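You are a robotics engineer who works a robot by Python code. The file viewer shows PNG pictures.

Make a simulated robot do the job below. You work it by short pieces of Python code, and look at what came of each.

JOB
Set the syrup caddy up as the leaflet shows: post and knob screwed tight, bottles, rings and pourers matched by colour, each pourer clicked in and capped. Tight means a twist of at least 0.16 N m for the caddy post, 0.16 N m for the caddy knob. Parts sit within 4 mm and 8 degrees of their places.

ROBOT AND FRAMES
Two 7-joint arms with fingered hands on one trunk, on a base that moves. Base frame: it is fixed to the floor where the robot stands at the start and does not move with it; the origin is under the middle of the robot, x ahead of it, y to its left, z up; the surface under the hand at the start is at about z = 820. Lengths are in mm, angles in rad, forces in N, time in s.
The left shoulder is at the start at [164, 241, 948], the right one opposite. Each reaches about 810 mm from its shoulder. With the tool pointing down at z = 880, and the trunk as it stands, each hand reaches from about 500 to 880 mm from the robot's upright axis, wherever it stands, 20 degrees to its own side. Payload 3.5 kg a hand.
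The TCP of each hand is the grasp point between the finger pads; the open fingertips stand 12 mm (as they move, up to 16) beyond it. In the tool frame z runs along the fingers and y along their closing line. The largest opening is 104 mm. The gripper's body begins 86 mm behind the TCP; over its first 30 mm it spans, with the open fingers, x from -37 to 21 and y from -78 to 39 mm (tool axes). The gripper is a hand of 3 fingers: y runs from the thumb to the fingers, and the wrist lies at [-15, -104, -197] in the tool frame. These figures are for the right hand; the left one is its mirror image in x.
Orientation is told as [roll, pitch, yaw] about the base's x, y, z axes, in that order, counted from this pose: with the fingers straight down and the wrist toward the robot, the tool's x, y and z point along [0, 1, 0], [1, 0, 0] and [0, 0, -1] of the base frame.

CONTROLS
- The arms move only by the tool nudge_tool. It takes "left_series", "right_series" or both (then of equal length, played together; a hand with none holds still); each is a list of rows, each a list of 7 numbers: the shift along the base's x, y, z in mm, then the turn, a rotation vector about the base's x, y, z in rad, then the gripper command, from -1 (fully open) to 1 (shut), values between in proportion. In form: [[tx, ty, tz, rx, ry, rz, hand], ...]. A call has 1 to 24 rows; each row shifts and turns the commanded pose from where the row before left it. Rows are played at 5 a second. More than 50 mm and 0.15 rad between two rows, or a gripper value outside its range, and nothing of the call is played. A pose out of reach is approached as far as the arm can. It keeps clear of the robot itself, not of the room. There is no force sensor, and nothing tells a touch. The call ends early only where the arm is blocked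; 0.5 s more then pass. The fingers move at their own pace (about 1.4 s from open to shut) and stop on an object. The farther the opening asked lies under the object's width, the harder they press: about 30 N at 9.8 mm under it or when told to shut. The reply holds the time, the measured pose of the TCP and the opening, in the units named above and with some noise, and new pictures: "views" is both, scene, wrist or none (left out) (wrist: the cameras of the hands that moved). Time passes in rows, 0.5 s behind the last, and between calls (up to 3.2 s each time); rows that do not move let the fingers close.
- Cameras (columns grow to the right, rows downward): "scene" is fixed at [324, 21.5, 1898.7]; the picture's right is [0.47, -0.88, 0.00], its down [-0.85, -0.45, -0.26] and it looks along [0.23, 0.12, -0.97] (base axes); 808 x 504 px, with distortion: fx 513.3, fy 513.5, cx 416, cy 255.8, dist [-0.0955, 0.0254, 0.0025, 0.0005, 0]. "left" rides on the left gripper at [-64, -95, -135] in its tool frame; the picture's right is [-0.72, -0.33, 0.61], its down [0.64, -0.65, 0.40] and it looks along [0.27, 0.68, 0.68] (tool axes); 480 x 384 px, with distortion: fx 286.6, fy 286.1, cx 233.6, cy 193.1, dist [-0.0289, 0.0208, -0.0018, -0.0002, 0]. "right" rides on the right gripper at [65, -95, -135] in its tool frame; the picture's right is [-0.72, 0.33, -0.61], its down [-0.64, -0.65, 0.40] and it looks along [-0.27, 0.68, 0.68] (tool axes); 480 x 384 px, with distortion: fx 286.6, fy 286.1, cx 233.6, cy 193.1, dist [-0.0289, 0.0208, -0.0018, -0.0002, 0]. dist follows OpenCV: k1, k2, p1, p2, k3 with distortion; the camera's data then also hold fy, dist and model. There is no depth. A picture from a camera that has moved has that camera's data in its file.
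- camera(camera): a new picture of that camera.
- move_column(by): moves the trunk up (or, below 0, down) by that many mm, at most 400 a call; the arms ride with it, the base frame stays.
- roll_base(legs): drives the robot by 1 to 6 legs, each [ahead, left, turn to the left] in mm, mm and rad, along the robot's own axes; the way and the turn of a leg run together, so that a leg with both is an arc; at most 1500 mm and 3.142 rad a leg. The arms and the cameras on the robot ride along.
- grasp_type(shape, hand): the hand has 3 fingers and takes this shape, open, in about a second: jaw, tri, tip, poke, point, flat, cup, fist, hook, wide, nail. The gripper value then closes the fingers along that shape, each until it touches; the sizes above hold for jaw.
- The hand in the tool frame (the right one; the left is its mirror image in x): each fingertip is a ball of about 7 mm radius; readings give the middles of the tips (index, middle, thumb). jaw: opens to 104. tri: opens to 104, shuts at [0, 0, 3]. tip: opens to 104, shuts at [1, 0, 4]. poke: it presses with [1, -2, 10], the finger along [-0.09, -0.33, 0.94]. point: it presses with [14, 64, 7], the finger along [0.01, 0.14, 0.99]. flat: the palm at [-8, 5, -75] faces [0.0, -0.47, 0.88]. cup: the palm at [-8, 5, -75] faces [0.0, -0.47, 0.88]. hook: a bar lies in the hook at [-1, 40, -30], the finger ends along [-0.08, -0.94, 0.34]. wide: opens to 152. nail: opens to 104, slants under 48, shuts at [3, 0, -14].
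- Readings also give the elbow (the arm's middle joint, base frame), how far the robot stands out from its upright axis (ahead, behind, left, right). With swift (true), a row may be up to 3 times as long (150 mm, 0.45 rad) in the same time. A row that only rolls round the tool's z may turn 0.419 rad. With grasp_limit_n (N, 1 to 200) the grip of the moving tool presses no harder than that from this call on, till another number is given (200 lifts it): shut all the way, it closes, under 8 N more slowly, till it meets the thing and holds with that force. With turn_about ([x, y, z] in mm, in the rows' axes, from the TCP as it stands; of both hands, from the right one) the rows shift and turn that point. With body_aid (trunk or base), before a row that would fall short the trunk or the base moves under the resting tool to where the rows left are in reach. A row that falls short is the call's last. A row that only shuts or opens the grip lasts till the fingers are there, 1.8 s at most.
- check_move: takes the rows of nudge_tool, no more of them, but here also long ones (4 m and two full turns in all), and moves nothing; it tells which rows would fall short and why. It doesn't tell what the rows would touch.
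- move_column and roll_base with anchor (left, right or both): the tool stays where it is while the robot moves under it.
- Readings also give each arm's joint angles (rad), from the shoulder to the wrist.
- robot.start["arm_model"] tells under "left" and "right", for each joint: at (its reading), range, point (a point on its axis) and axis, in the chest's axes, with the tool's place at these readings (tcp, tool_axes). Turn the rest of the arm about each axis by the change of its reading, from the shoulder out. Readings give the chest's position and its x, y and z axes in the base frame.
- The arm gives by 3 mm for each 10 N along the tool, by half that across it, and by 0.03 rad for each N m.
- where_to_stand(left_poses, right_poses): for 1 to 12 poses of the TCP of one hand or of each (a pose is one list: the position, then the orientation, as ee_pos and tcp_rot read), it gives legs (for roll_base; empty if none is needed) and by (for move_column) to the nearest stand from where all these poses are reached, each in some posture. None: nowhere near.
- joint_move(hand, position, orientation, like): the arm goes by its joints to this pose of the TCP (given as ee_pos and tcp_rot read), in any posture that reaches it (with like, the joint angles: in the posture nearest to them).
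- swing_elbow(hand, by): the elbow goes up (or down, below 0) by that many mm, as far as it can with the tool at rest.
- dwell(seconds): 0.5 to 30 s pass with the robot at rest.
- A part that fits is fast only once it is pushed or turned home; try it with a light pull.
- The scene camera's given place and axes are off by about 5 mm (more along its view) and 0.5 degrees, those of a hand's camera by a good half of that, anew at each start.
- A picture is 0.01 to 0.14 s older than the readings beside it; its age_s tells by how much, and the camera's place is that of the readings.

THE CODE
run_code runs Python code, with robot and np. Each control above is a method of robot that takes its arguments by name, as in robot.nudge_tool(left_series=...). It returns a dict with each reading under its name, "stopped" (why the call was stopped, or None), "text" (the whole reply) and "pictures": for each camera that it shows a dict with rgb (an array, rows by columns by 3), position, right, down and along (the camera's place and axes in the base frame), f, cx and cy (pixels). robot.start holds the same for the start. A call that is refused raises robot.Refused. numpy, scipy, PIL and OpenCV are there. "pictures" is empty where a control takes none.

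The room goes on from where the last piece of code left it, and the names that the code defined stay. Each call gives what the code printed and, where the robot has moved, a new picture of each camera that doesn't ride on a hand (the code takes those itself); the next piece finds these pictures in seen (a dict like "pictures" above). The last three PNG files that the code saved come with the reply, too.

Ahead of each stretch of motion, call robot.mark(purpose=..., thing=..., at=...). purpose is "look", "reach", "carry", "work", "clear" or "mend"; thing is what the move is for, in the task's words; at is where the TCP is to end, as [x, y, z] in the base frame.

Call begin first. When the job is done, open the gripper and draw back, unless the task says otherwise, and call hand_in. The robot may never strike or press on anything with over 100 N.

Request:
begin()

```text
The code runs in /workdir/runs/start0.
time: 0.0
left_ee_pos: [389.6, 430.0, 1147.7]
left_tcp_rot: [0.001, 0.0, 0.0]
left_grip_width: 103.7
left_shape: jaw
left_fingertips: [[-5.9, 57.2, 2.9], [10.8, 59.3, 3.4], [-0.2, -58.5, 2.5]]
left_joint angles: [0.757, 2.119, 0.628, 1.504, 2.093, -1.841, 0.26]
left_elbow: [127.7, 491.3, 1116.1]
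right_ee_pos: [511.4, -46.4, 1115.6]
right_tcp_rot: [-0.001, -0.001, 0.0]
right_grip_width: 103.6
right_shape: jaw
right_fingertips: [[5.1, 58.0, 3.3], [-10.6, 59.2, 3.4], [0.0, -59.7, 2.6]]
right_joint angles: [2.686, 0.244, -1.147, 1.449, 1.569, -2.011, 1.215]
right_elbow: [386.3, -286.6, 1150.2]
trunk travel left (down, up): [-50.0, 704.0]
robot x, y, heading: [-1.8, 1.8, -0.003]
stands out: [587.0, 240.0, 560.0, 360.0]
chest position: [146.5, -0.7, 954.6]
chest axes: [[0.9141, 0.0, -0.4054], [0.0, 1.0, 0.0], [0.4054, 0.0, 0.9141]]
at 0 s; pictures: scene
```

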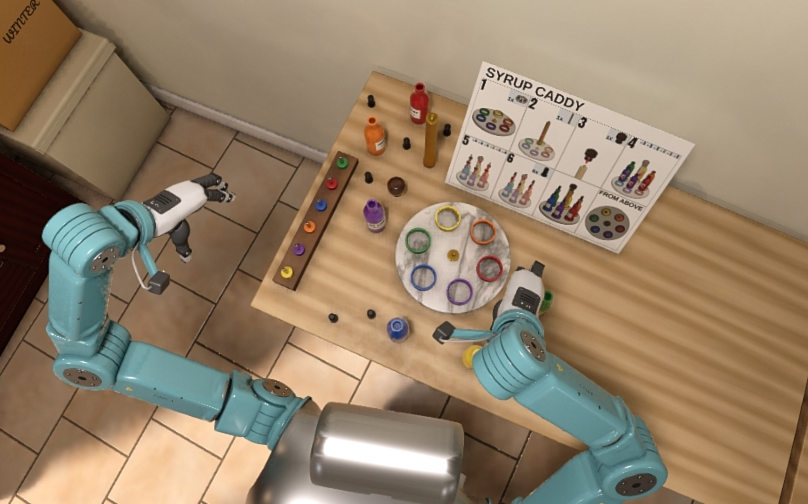

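```python
from PIL import Image
import cv2, json
print({k:(v if k not in('pictures','text') else None) for k,v in robot.start.items()})
sc=robot.camera(camera='scene')['pictures']['scene']
print({k:v for k,v in sc.items() if k!='rgb'})
def crop(p,box,s,name):
    im=Image.fromarray(p['rgb']).crop(box)
    im=im.resize((int(im.width*s),int(im.height*s)),Image.LANCZOS); im.save(name)
crop(sc,(430,50,710,270),5,'a.png')
crop(sc,(250,60,570,390),4,'b.png')
L=robot.camera(camera='left')['pictures']['left'];R=robot.camera(camera='right')['pictures']['right']
Image.fromarray(np.hstack([L['rgb'],R['rgb']])).resize((1920,768),Image.LANCZOS).save('c.png')
```

```text
{'stopped': None, 'text': None, 'time': 0.0, 'left_ee_pos': [389.6, 430.0, 1147.7], 'left_tcp_rot': [0.001, 0.0, 0.0], 'left_grip_width': 103.7, 'left_shape': 'jaw', 'left_fingertips': [[-5.9, 57.2, 2.9], [10.8, 59.3, 3.4], [-0.2, -58.5, 2.5]], 'left_joint angles': [0.757, 2.119, 0.628, 1.504, 2.093, -1.841, 0.26], 'left_elbow': [127.7, 491.3, 1116.1], 'right_ee_pos': [511.4, -46.4, 1115.6], 'right_tcp_rot': [-0.001, -0.001, 0.0], 'right_grip_width': 103.6, 'right_shape': 'jaw', 'right_fingertips': [[5.1, 58.0, 3.3], [-10.6, 59.2, 3.4], [0.0, -59.7, 2.6]], 'right_joint angles': [2.686, 0.244, -1.147, 1.449, 1.569, -2.011, 1.215], 'right_elbow': [386.3, -286.6, 1150.2], 'trunk travel left (down, up)': [-50.0, 704.0], 'robot x, y, heading': [-1.8, 1.8, -0.003], 'stands out': [587.0, 240.0, 560.0, 360.0], 'chest position': [146.5, -0.7, 954.6], 'chest axes': [[0.9141, 0.0, -0.4054], [0.0, 1.0, 0.0], [0.4054, 0.0, 0.9141]], 'pictures': None, 'arm_model': {'left': {'at': [0.75747, 2.11848, 0.62797, 1.50412, 2.09265, -1.84132, 0.26075], 'range': [[-1.15192, 2.96706], [-0.40143, 2.56563], [-2.56563, 2.56563], [0.03491, 2.51327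], [-2.86234, 2.86234], [-2.00713, 2.00713], [-3.00197, 3.00197]], 'point': [[20.0, 173.5, 0.0], [20.0, 240.5, 0.0], [-12.4, 317.8, 34.2], [-80.9, 489.2, 140.5], [-72.1, 492.2, 233.7], [-30.7, 445.2, 412.3], [17.4, 445.1, 385.6]], 'axis': [[0.0, -1.0, 0.0], [0.7266, 0.0, 0.6871], [0.3578, -0.8537, -0.3783], [0.9015, 0.4214, -0.0983], [-0.219, 0.2483, -0.9436], [-0.126, -0.9662, -0.225], [-0.8738, 0.0007, 0.4862]], 'slides': [False, False, False, False, False, False, False], 'tcp': [144.7, 429.9, 274.3], 'tool_axes': [[0.0006, 1.0, -0.0003], [0.9142, -0.0004, 0.4052], [0.4052, -0.0005, -0.9142]]}, 'right': {'at': [2.68606, 0.24365, -1.14686, 1.44845, 1.5687, -2.0101, 1.21527], 'range': [[-1.15192, 2.96706], [-0.40143, 2.56563], [-2.56563, 2.56563], [0.03491, 2.51327], [-2.86234, 2.86234], [-2.00713, 2.00713], [-3.00197, 3.00197]], 'point': [[20.0, -173.5, 0.0], [20.0, -240.5, 0.0], [58.6, -262.3, 78.9], [141.0, -287.9, 273.7], [134.6, -222.2, 340.2], [93.3, -61.6, 431.4], [141.3, -61.6, 404.7]], 'axis': [[0.0, -1.0, 0.0], [0.898, 0.0, -0.44], [0.427, -0.2412, 0.8715], [-0.8622, -0.3992, 0.312], [-0.2185, 0.8486, 0.4819], [0.4553, -0.3481, 0.8195], [0.8741, -0.0002, -0.4858]], 'slides': [False, False, False, False, False, False, False], 'tcp': [268.8, -46.5, 293.5], 'tool_axes': [[0.0003, 1.0, 0.0], [0.914, -0.0002, 0.4057], [0.4057, -0.0001, -0.914]]}}}
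{'position': array([ 324. ,   21.5, 1898.7]), 'right': array([ 0.4701, -0.8826,  0.    ]), 'down': array([-0.8522, -0.4539, -0.2602]), 'along': array([ 0.2297,  0.1223, -0.9655]), 'f': 513.3, 'cx': 416.0, 'cy': 255.8, 'fy': 513.5, 'dist': array([-0.0955,  0.0254,  0.0025,  0.0005,  0.    ]), 'model': 'radial', 'age_s': 0.029}
at 0 s; pictures: a.png, b.png, c.png
```

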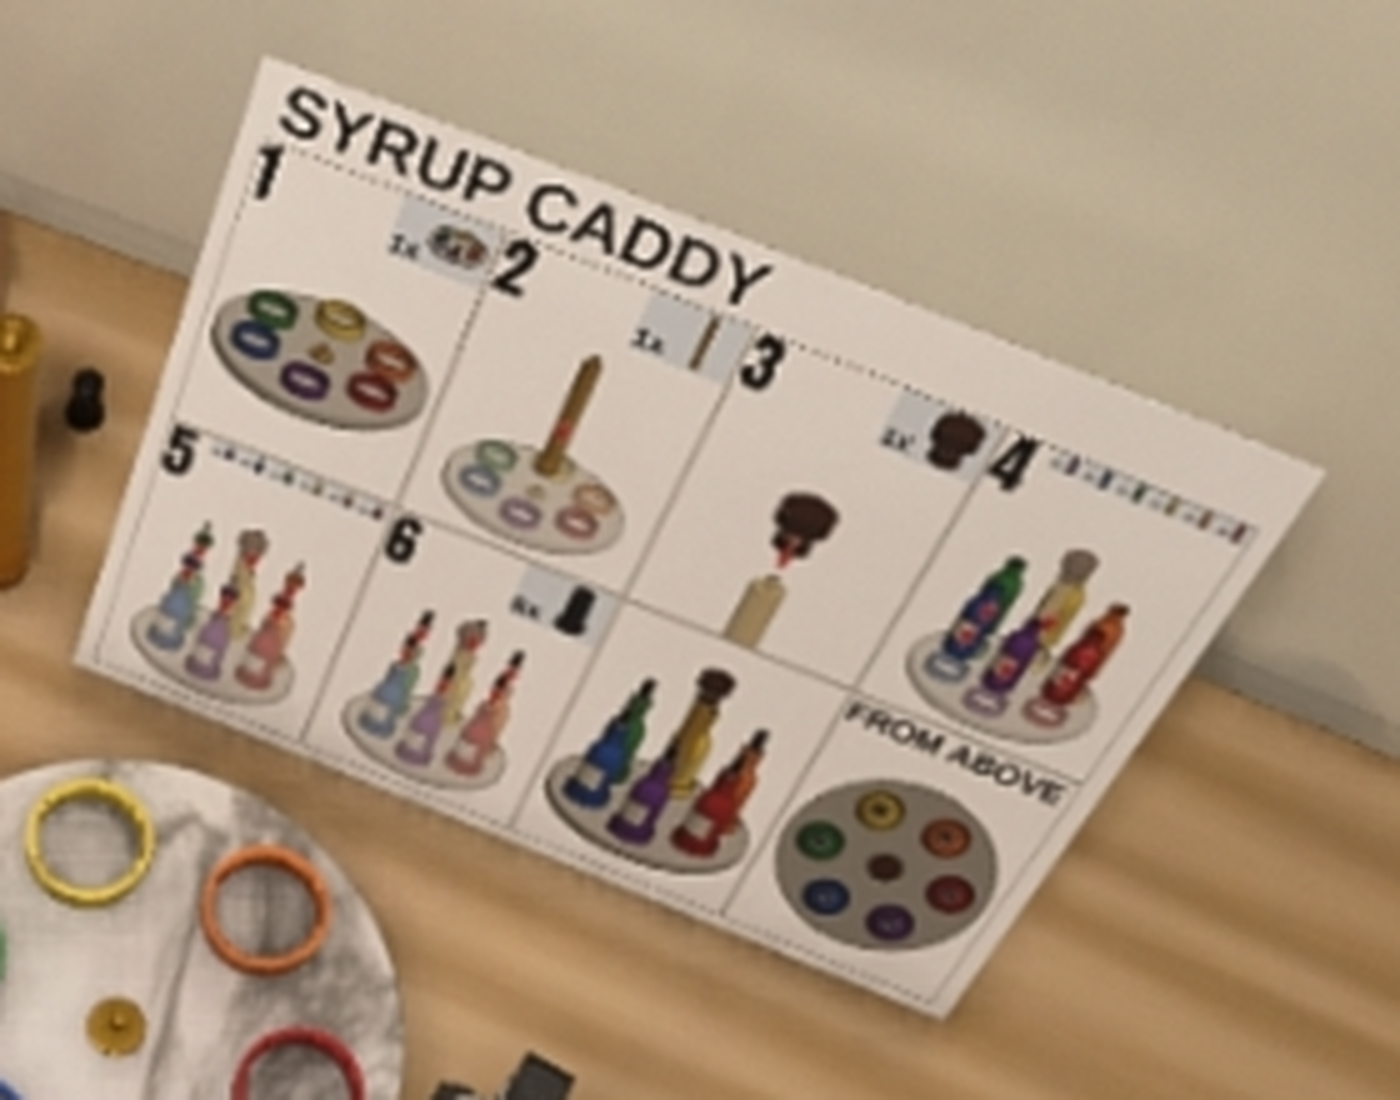

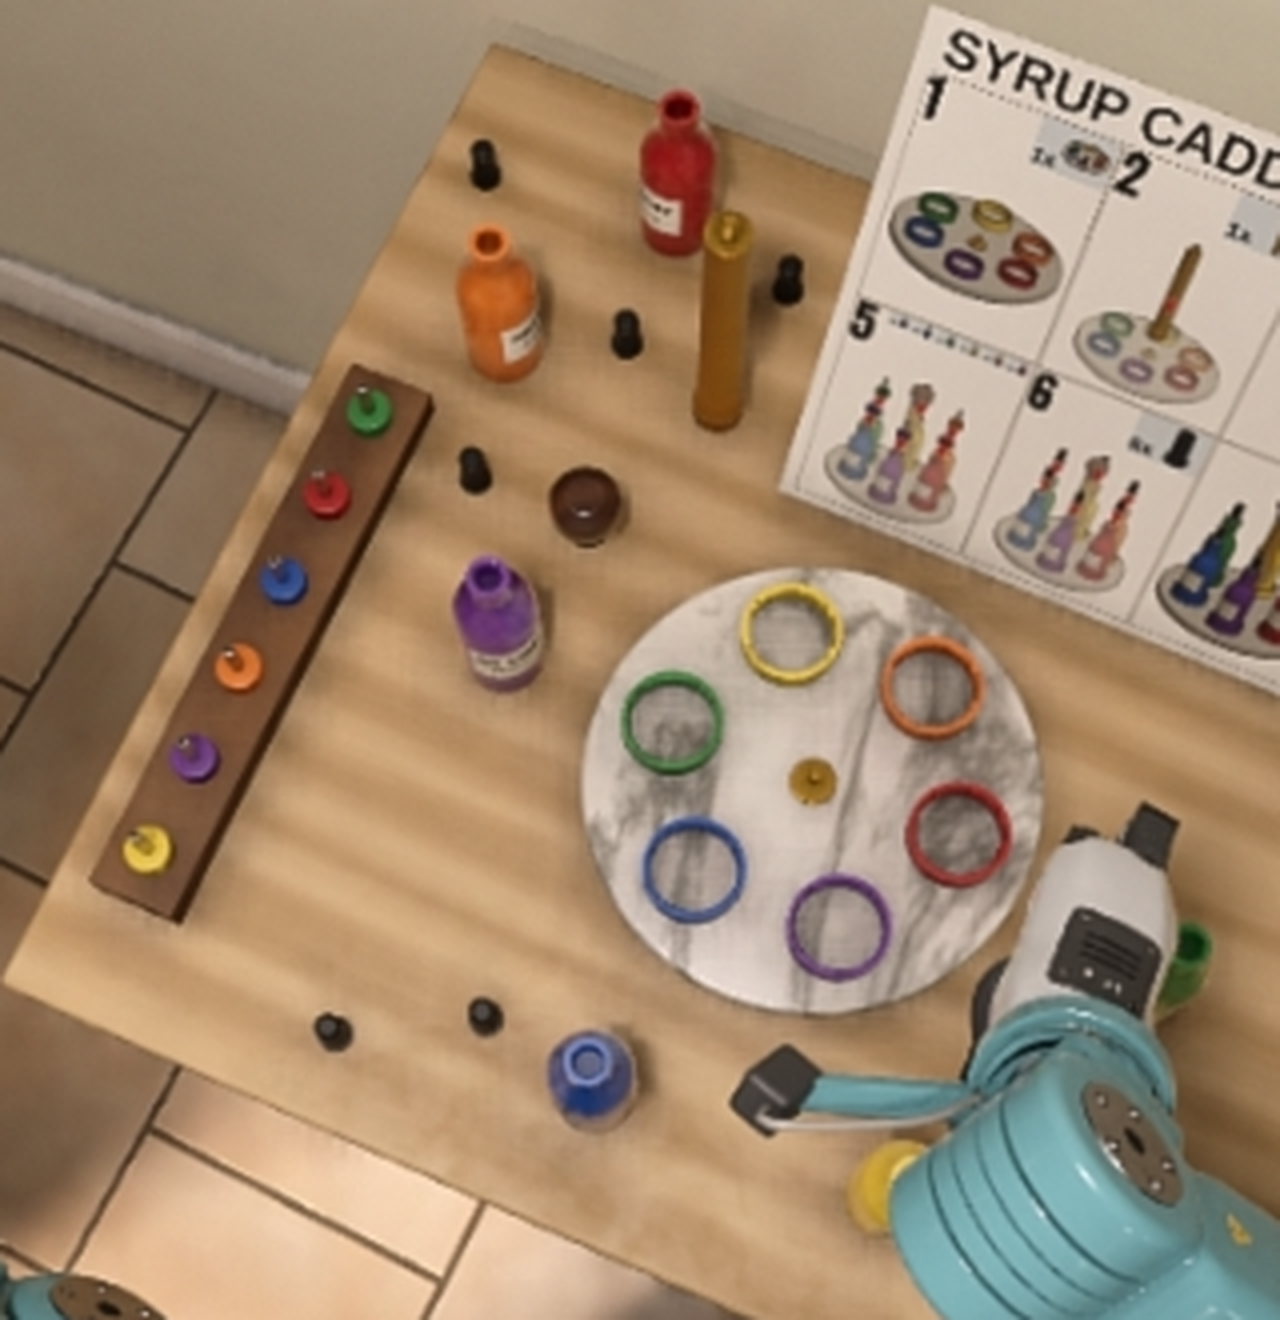

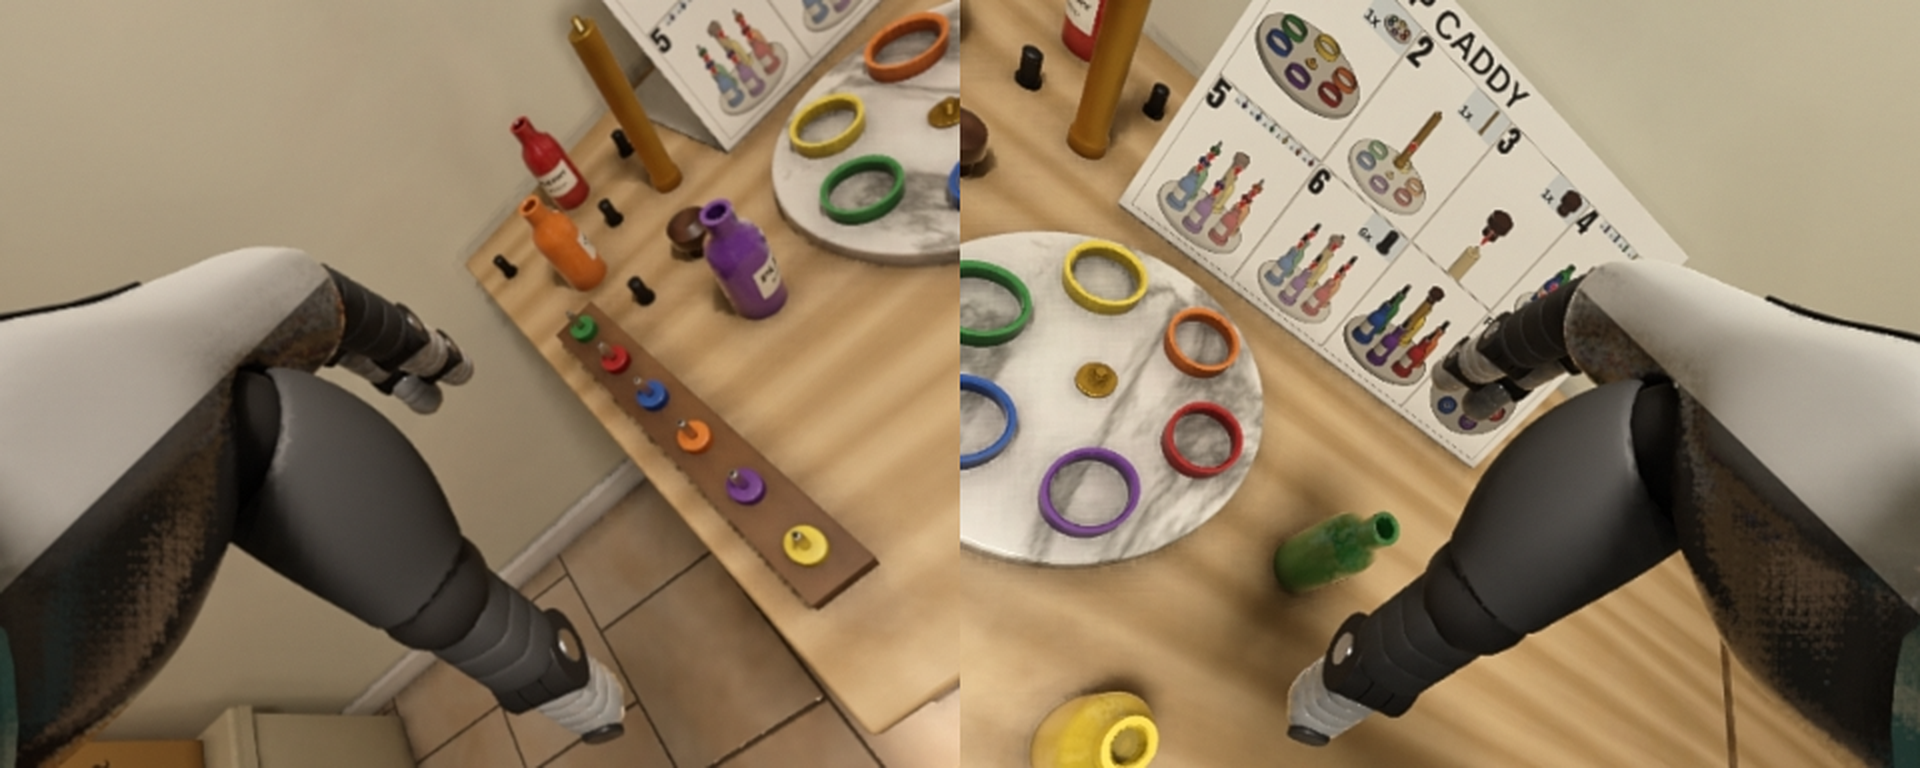

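```python
def avg(cam,n=6):
    ps=[robot.camera(camera=cam)['pictures'][cam] for i in range(n)]
    p=dict(ps[-1]); p['rgb']=np.clip(np.mean([q['rgb'].astype(float) for q in ps],0)+.5,0,255).astype(np.uint8)
    for k in ('position','right','down','along'): p[k]=np.mean([q[k] for q in ps],0)
    return p
S0=avg('scene',8);L0=avg('left',8);R0=avg('right',8)
print({k:v for k,v in L0.items() if k!='rgb'});print({k:v for k,v in R0.items() if k!='rgb'})
from PIL import ImageDraw
def gcrop(p,box,s,name=None,step=10,pts=None):
    im=Image.fromarray(p['rgb']).crop(box)
    im=im.resize((int(im.width*s),int(im.height*s)),Image.BICUBIC)
    d=ImageDraw.Draw(im)
    for x in range((box[0]//step+1)*step,box[2],step):
        X=(x-box[0]+.5)*s; d.line([(X,0),(X,8)],fill=(0,255,255)); d.text((X+2,8),str(x),fill=(0,255,255))
    for y in range((box[1]//step+1)*step,box[3],step):
        Y=(y-box[1]+.5)*s; d.line([(0,Y),(8,Y)],fill=(0,255,255)); d.text((10,Y-5),str(y),fill=(0,255,255))
    if pts is not None:
        for u,v in pts:
            X=(u-box[0]+.5)*s;Y=(v-box[1]+.5)*s
            d.ellipse([X-1.5,Y-1.5,X+1.5,Y+1.5],fill=(0,255,0))
    if name: im.save(name)
    return im
gcrop(S0,(340,70,470,240),8,'a.png')
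gcrop(L0,(230,0,410,170),8,'b.png')
gcrop(R0,(0,0,340,240),4.5,'c.png',20)
```

```text
{'position': array([ 293.7,  365.8, 1282.3]), 'right': array([-0.3259, -0.7203, -0.6124]), 'down': array([-0.6531,  0.6398, -0.405 ]), 'along': array([ 0.6836,  0.268 , -0.6789]), 'f': 286.6, 'cx': 233.6, 'cy': 193.1, 'fy': 286.1, 'dist': array([-0.0289,  0.0208, -0.0018, -0.0002,  0.    ]), 'model': 'radial', 'age_s': 0.033}
{'position': array([ 415.7,   18.4, 1249.5]), 'right': array([ 0.3266, -0.719 ,  0.6135]), 'down': array([-0.6529, -0.6409, -0.4036]), 'along': array([ 0.6835, -0.2688, -0.6788]), 'f': 286.6, 'cx': 233.6, 'cy': 193.1, 'fy': 286.1, 'dist': array([-0.0289,  0.0208, -0.0018, -0.0002,  0.    ]), 'model': 'radial', 'age_s': 0.036}
at 0 s; pictures: a.png, b.png, c.png
```

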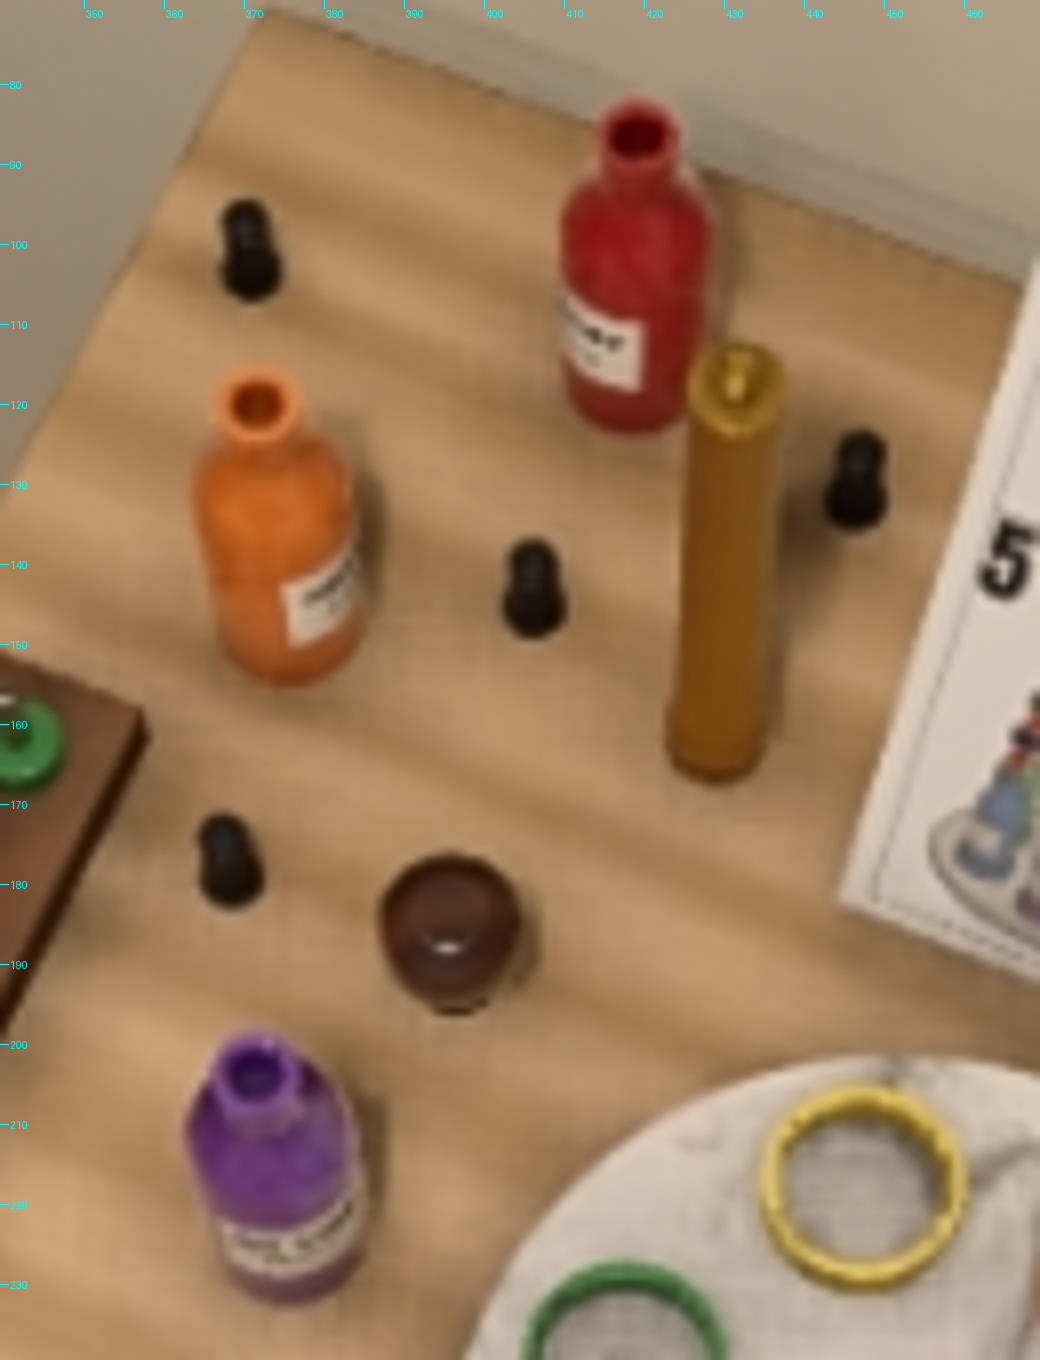

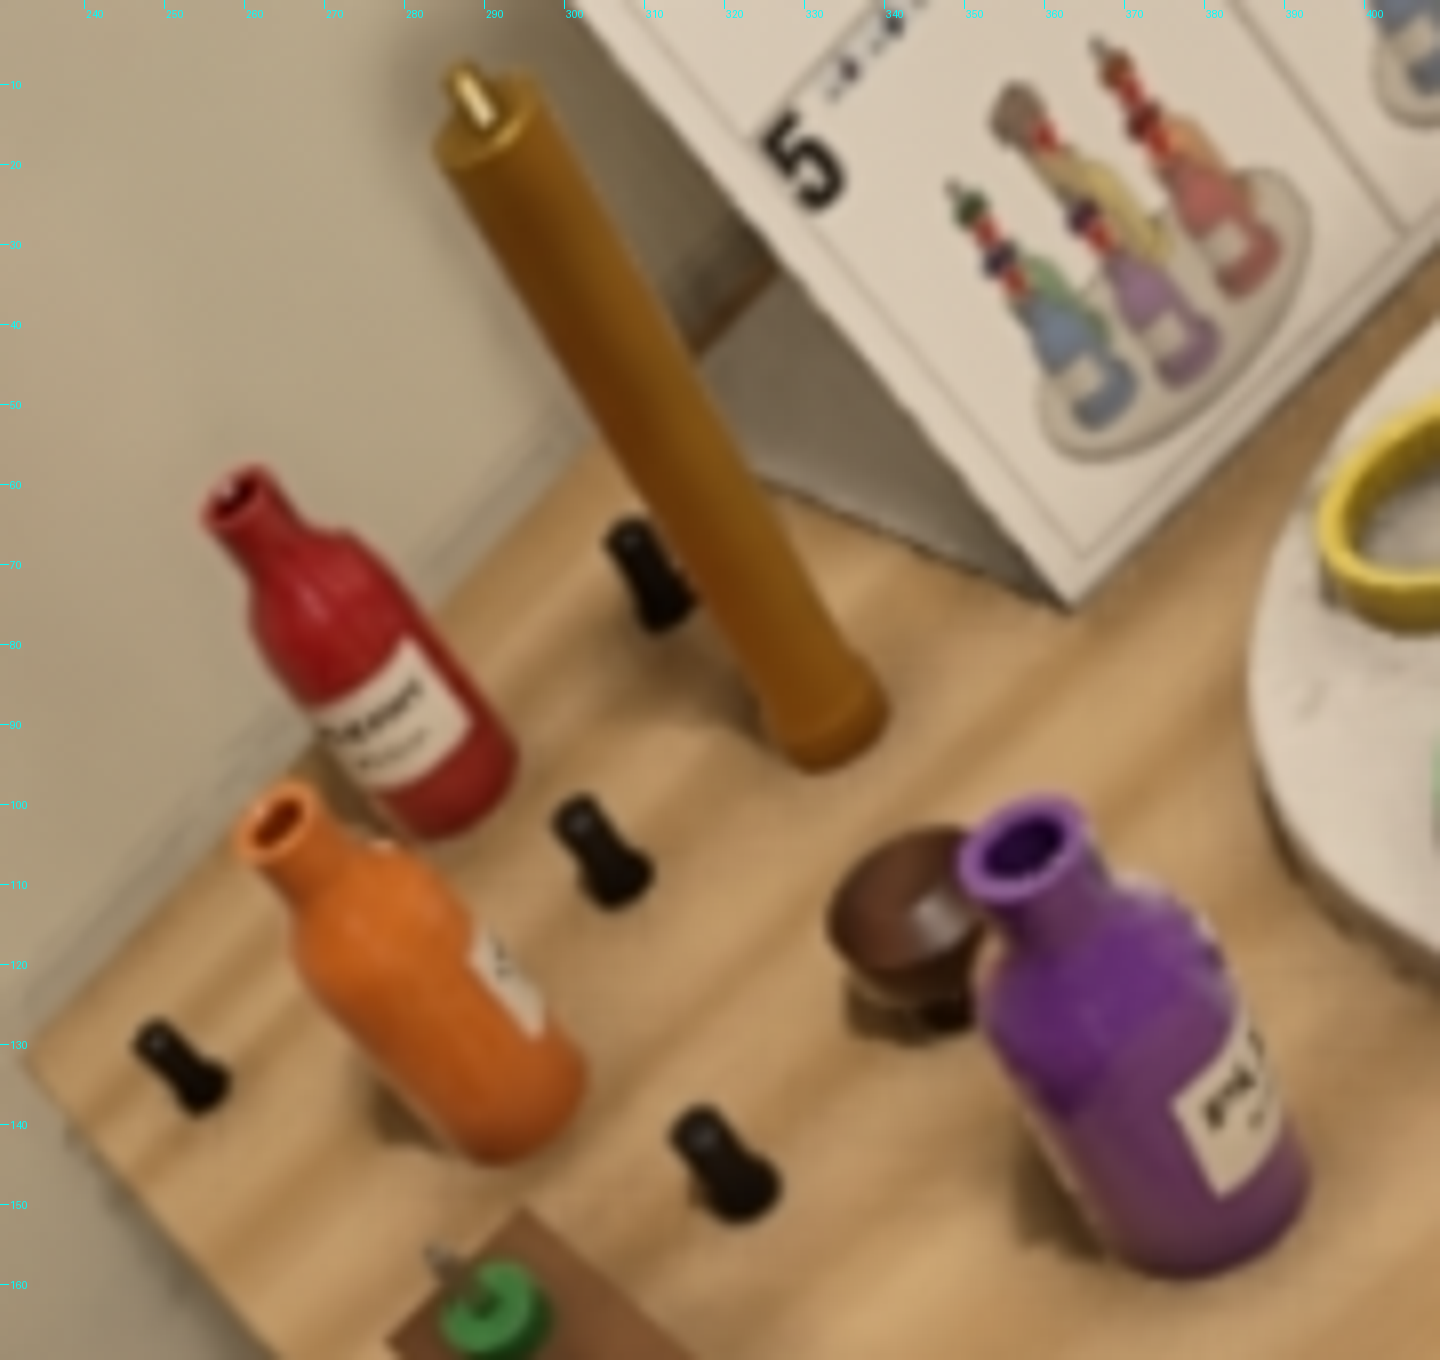

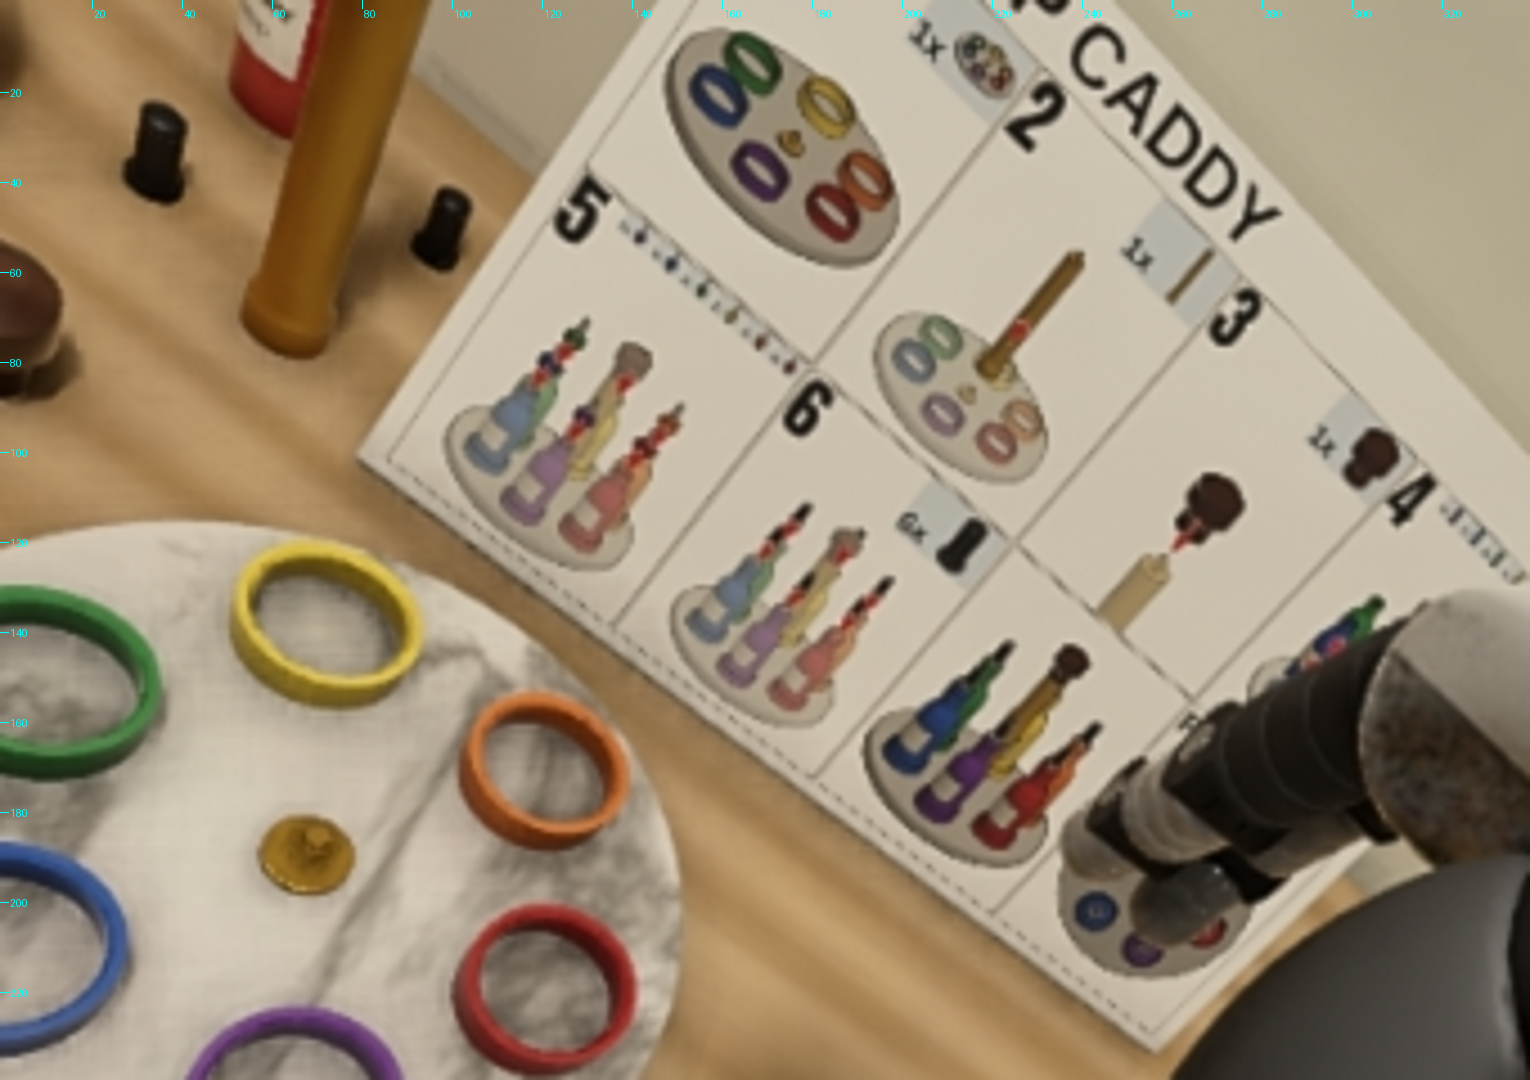

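```python
gcrop(S0,(385,190,565,380),7,'a.png')
gcrop(S0,(245,140,415,350),6.5,'b.png')
gcrop(L0,(260,140,480,384),6,'c.png')
```

```text
at 0 s; pictures: a.png, b.png, c.png
```

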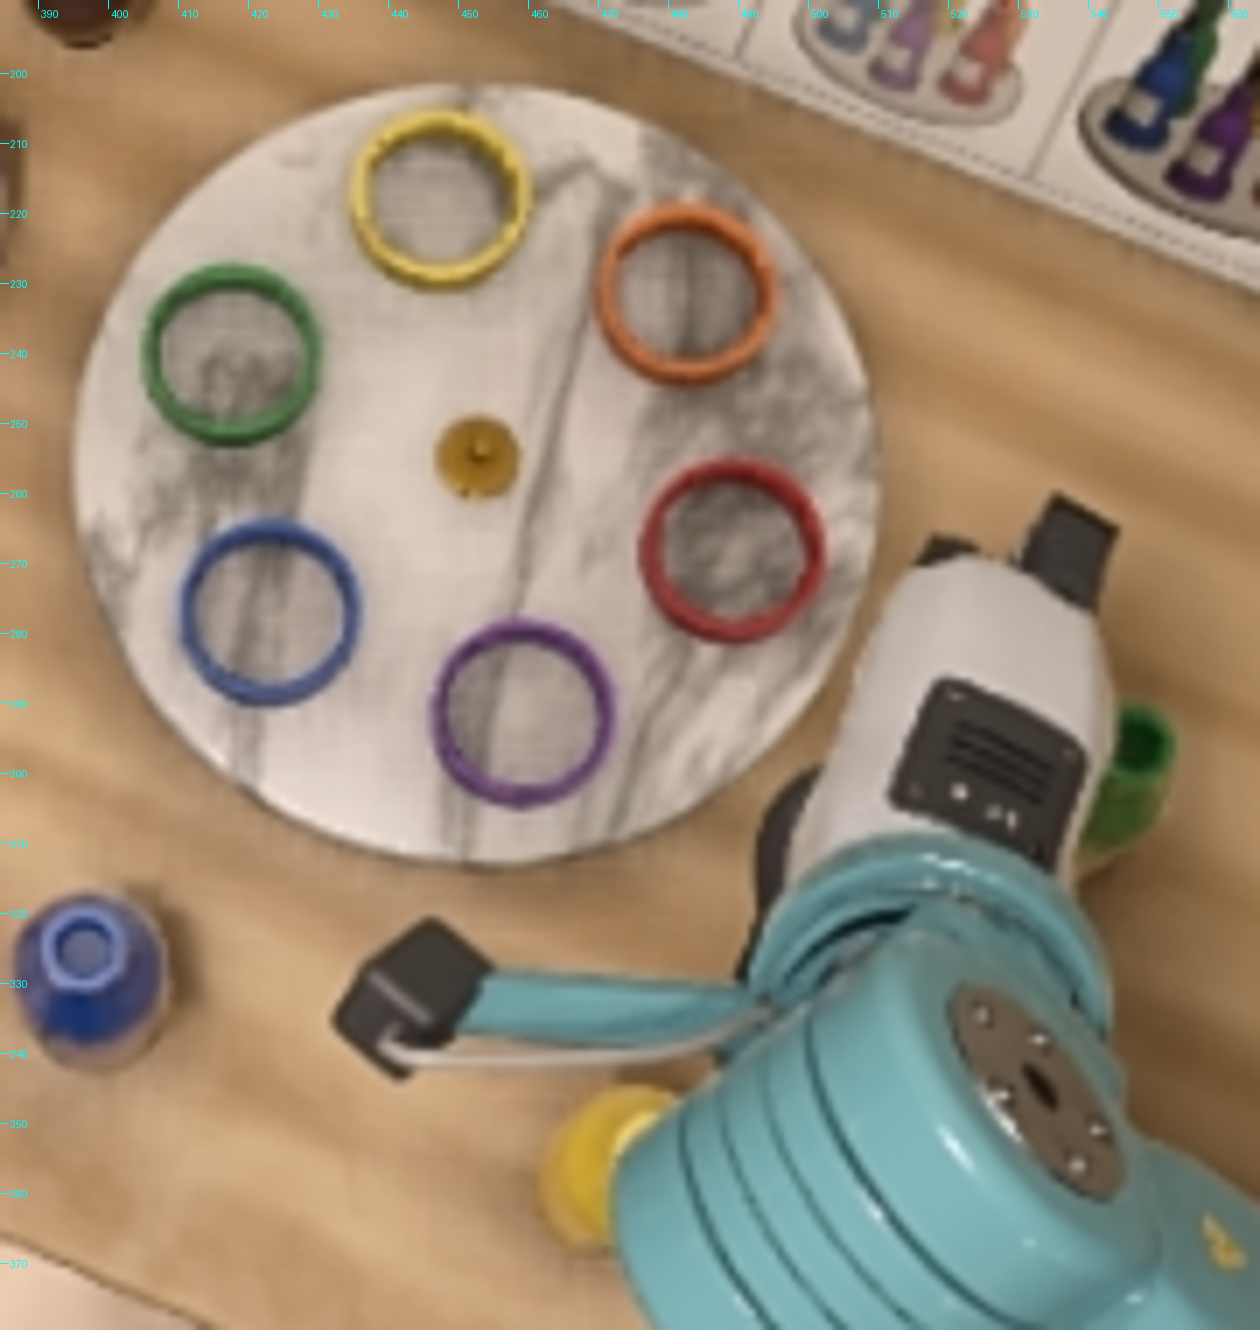

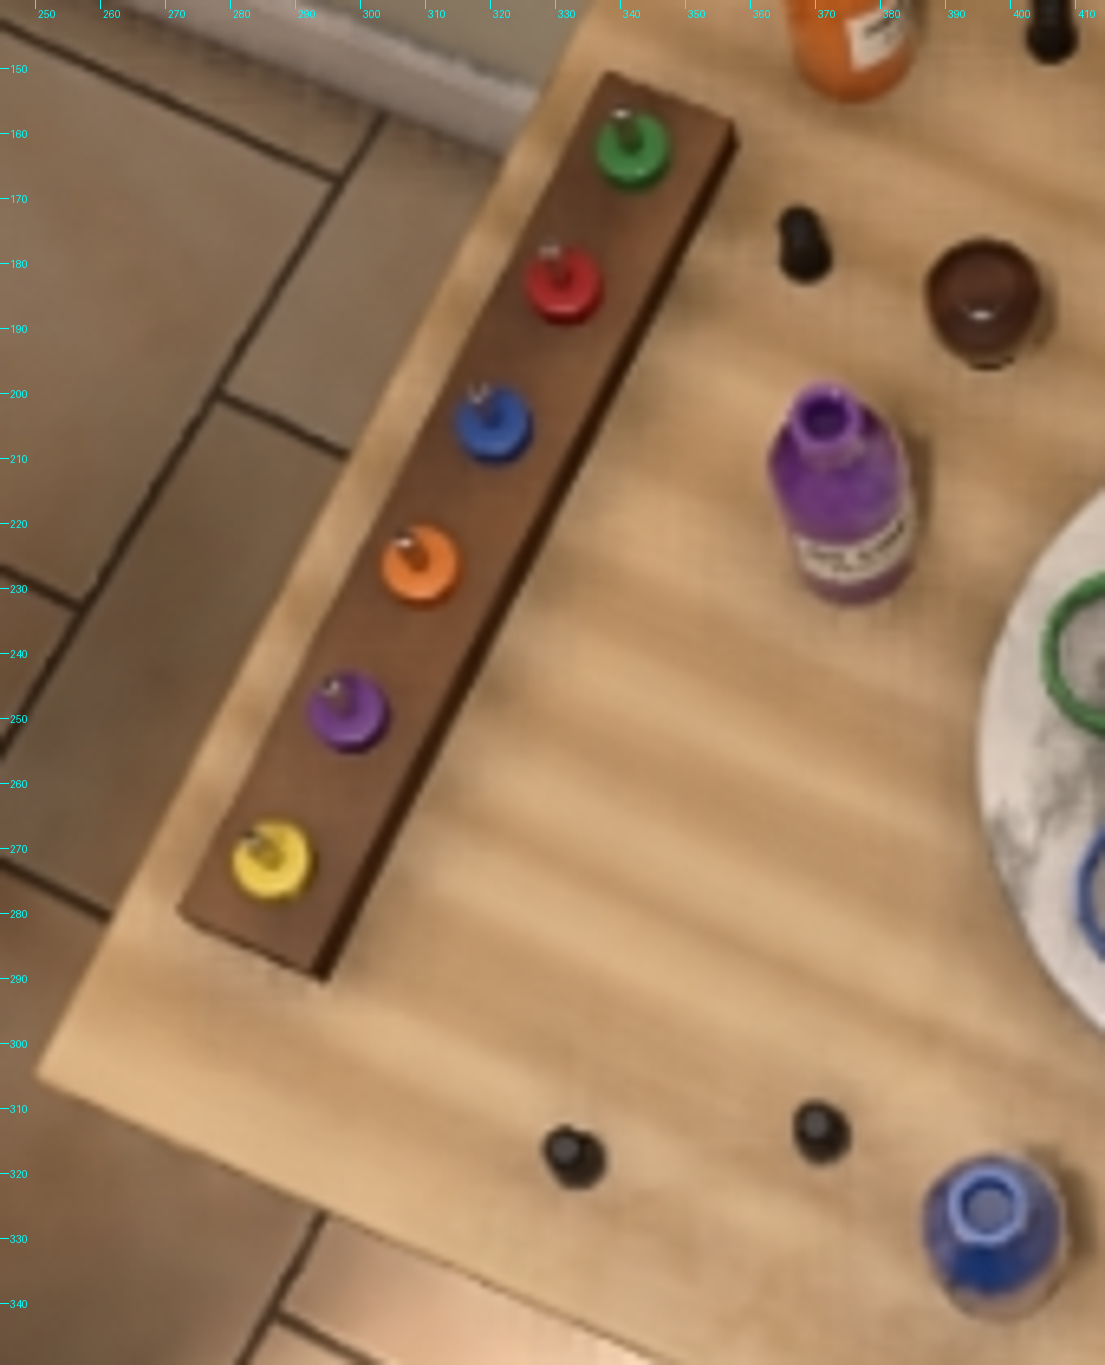

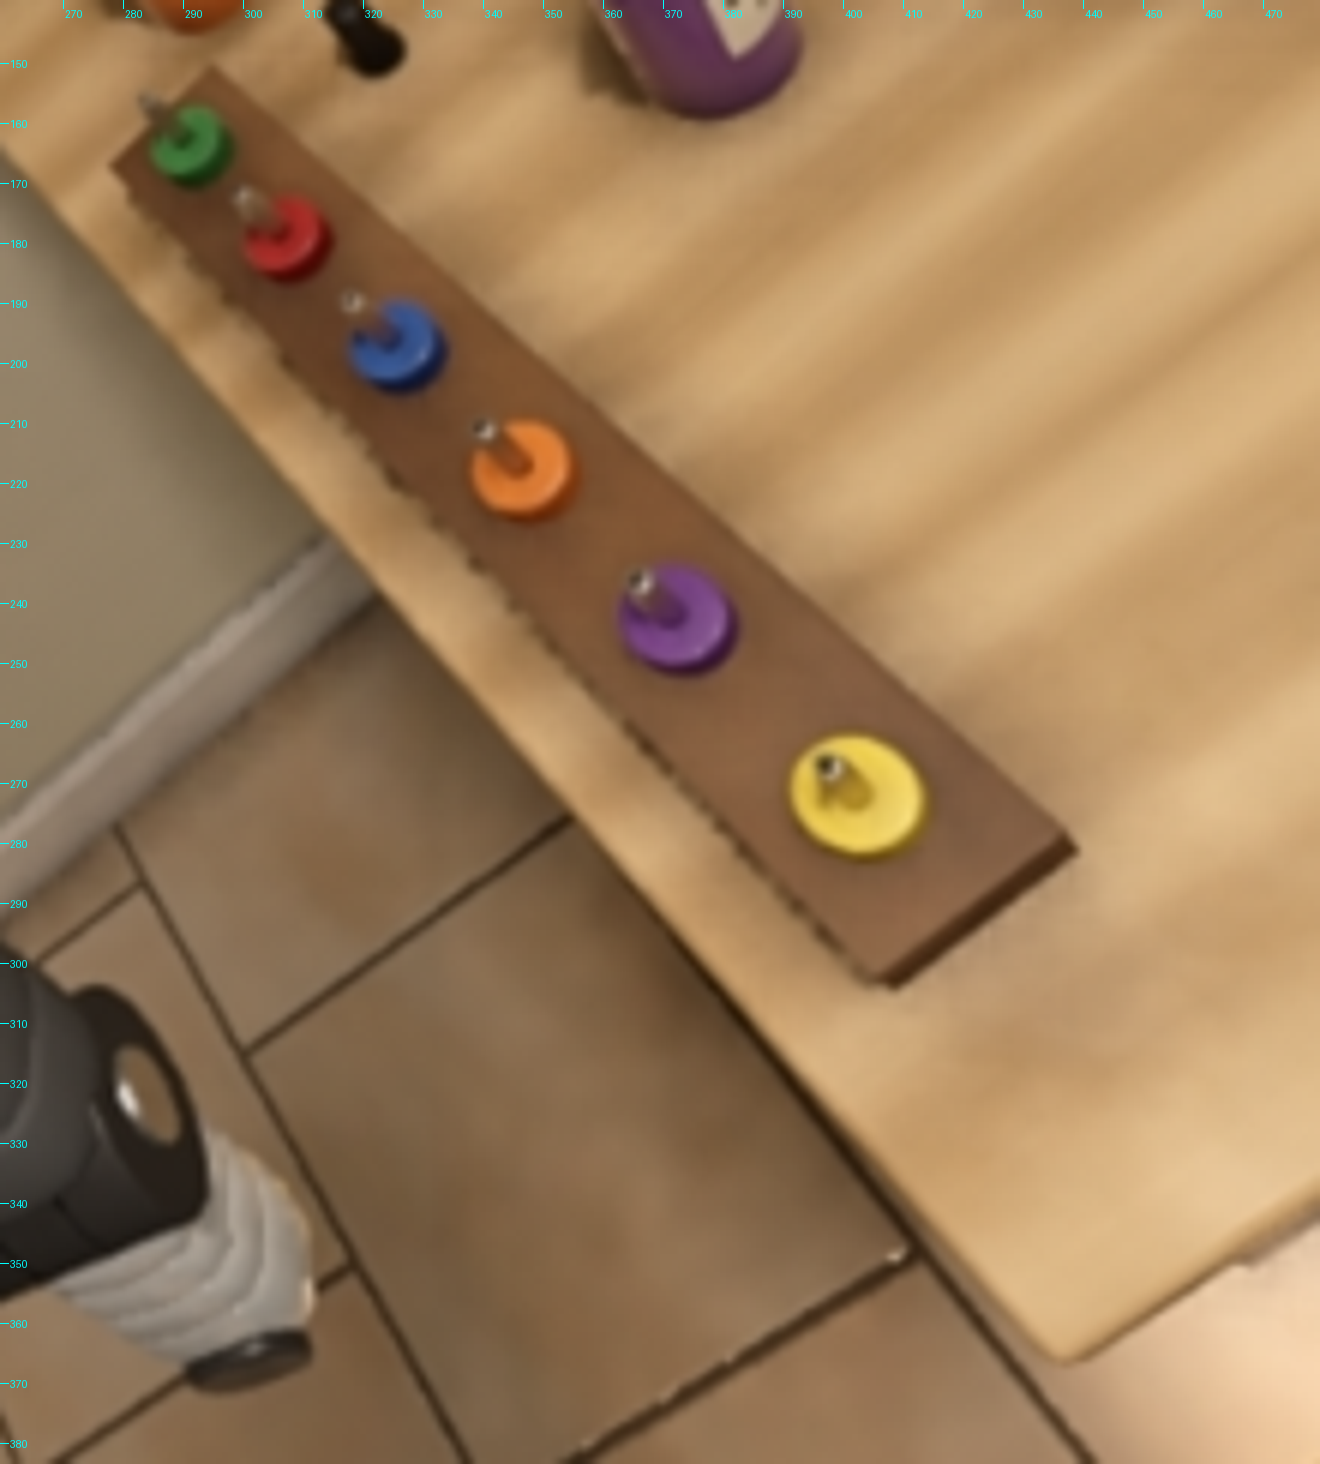

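```python
gcrop(L0,(370,0,480,150),8,'a.png')
gcrop(R0,(0,100,240,384),5,'b.png')
gcrop(S0,(430,50,710,270),5,'c.png',20)
```

```text
at 0 s; pictures: a.png, b.png, c.png
```

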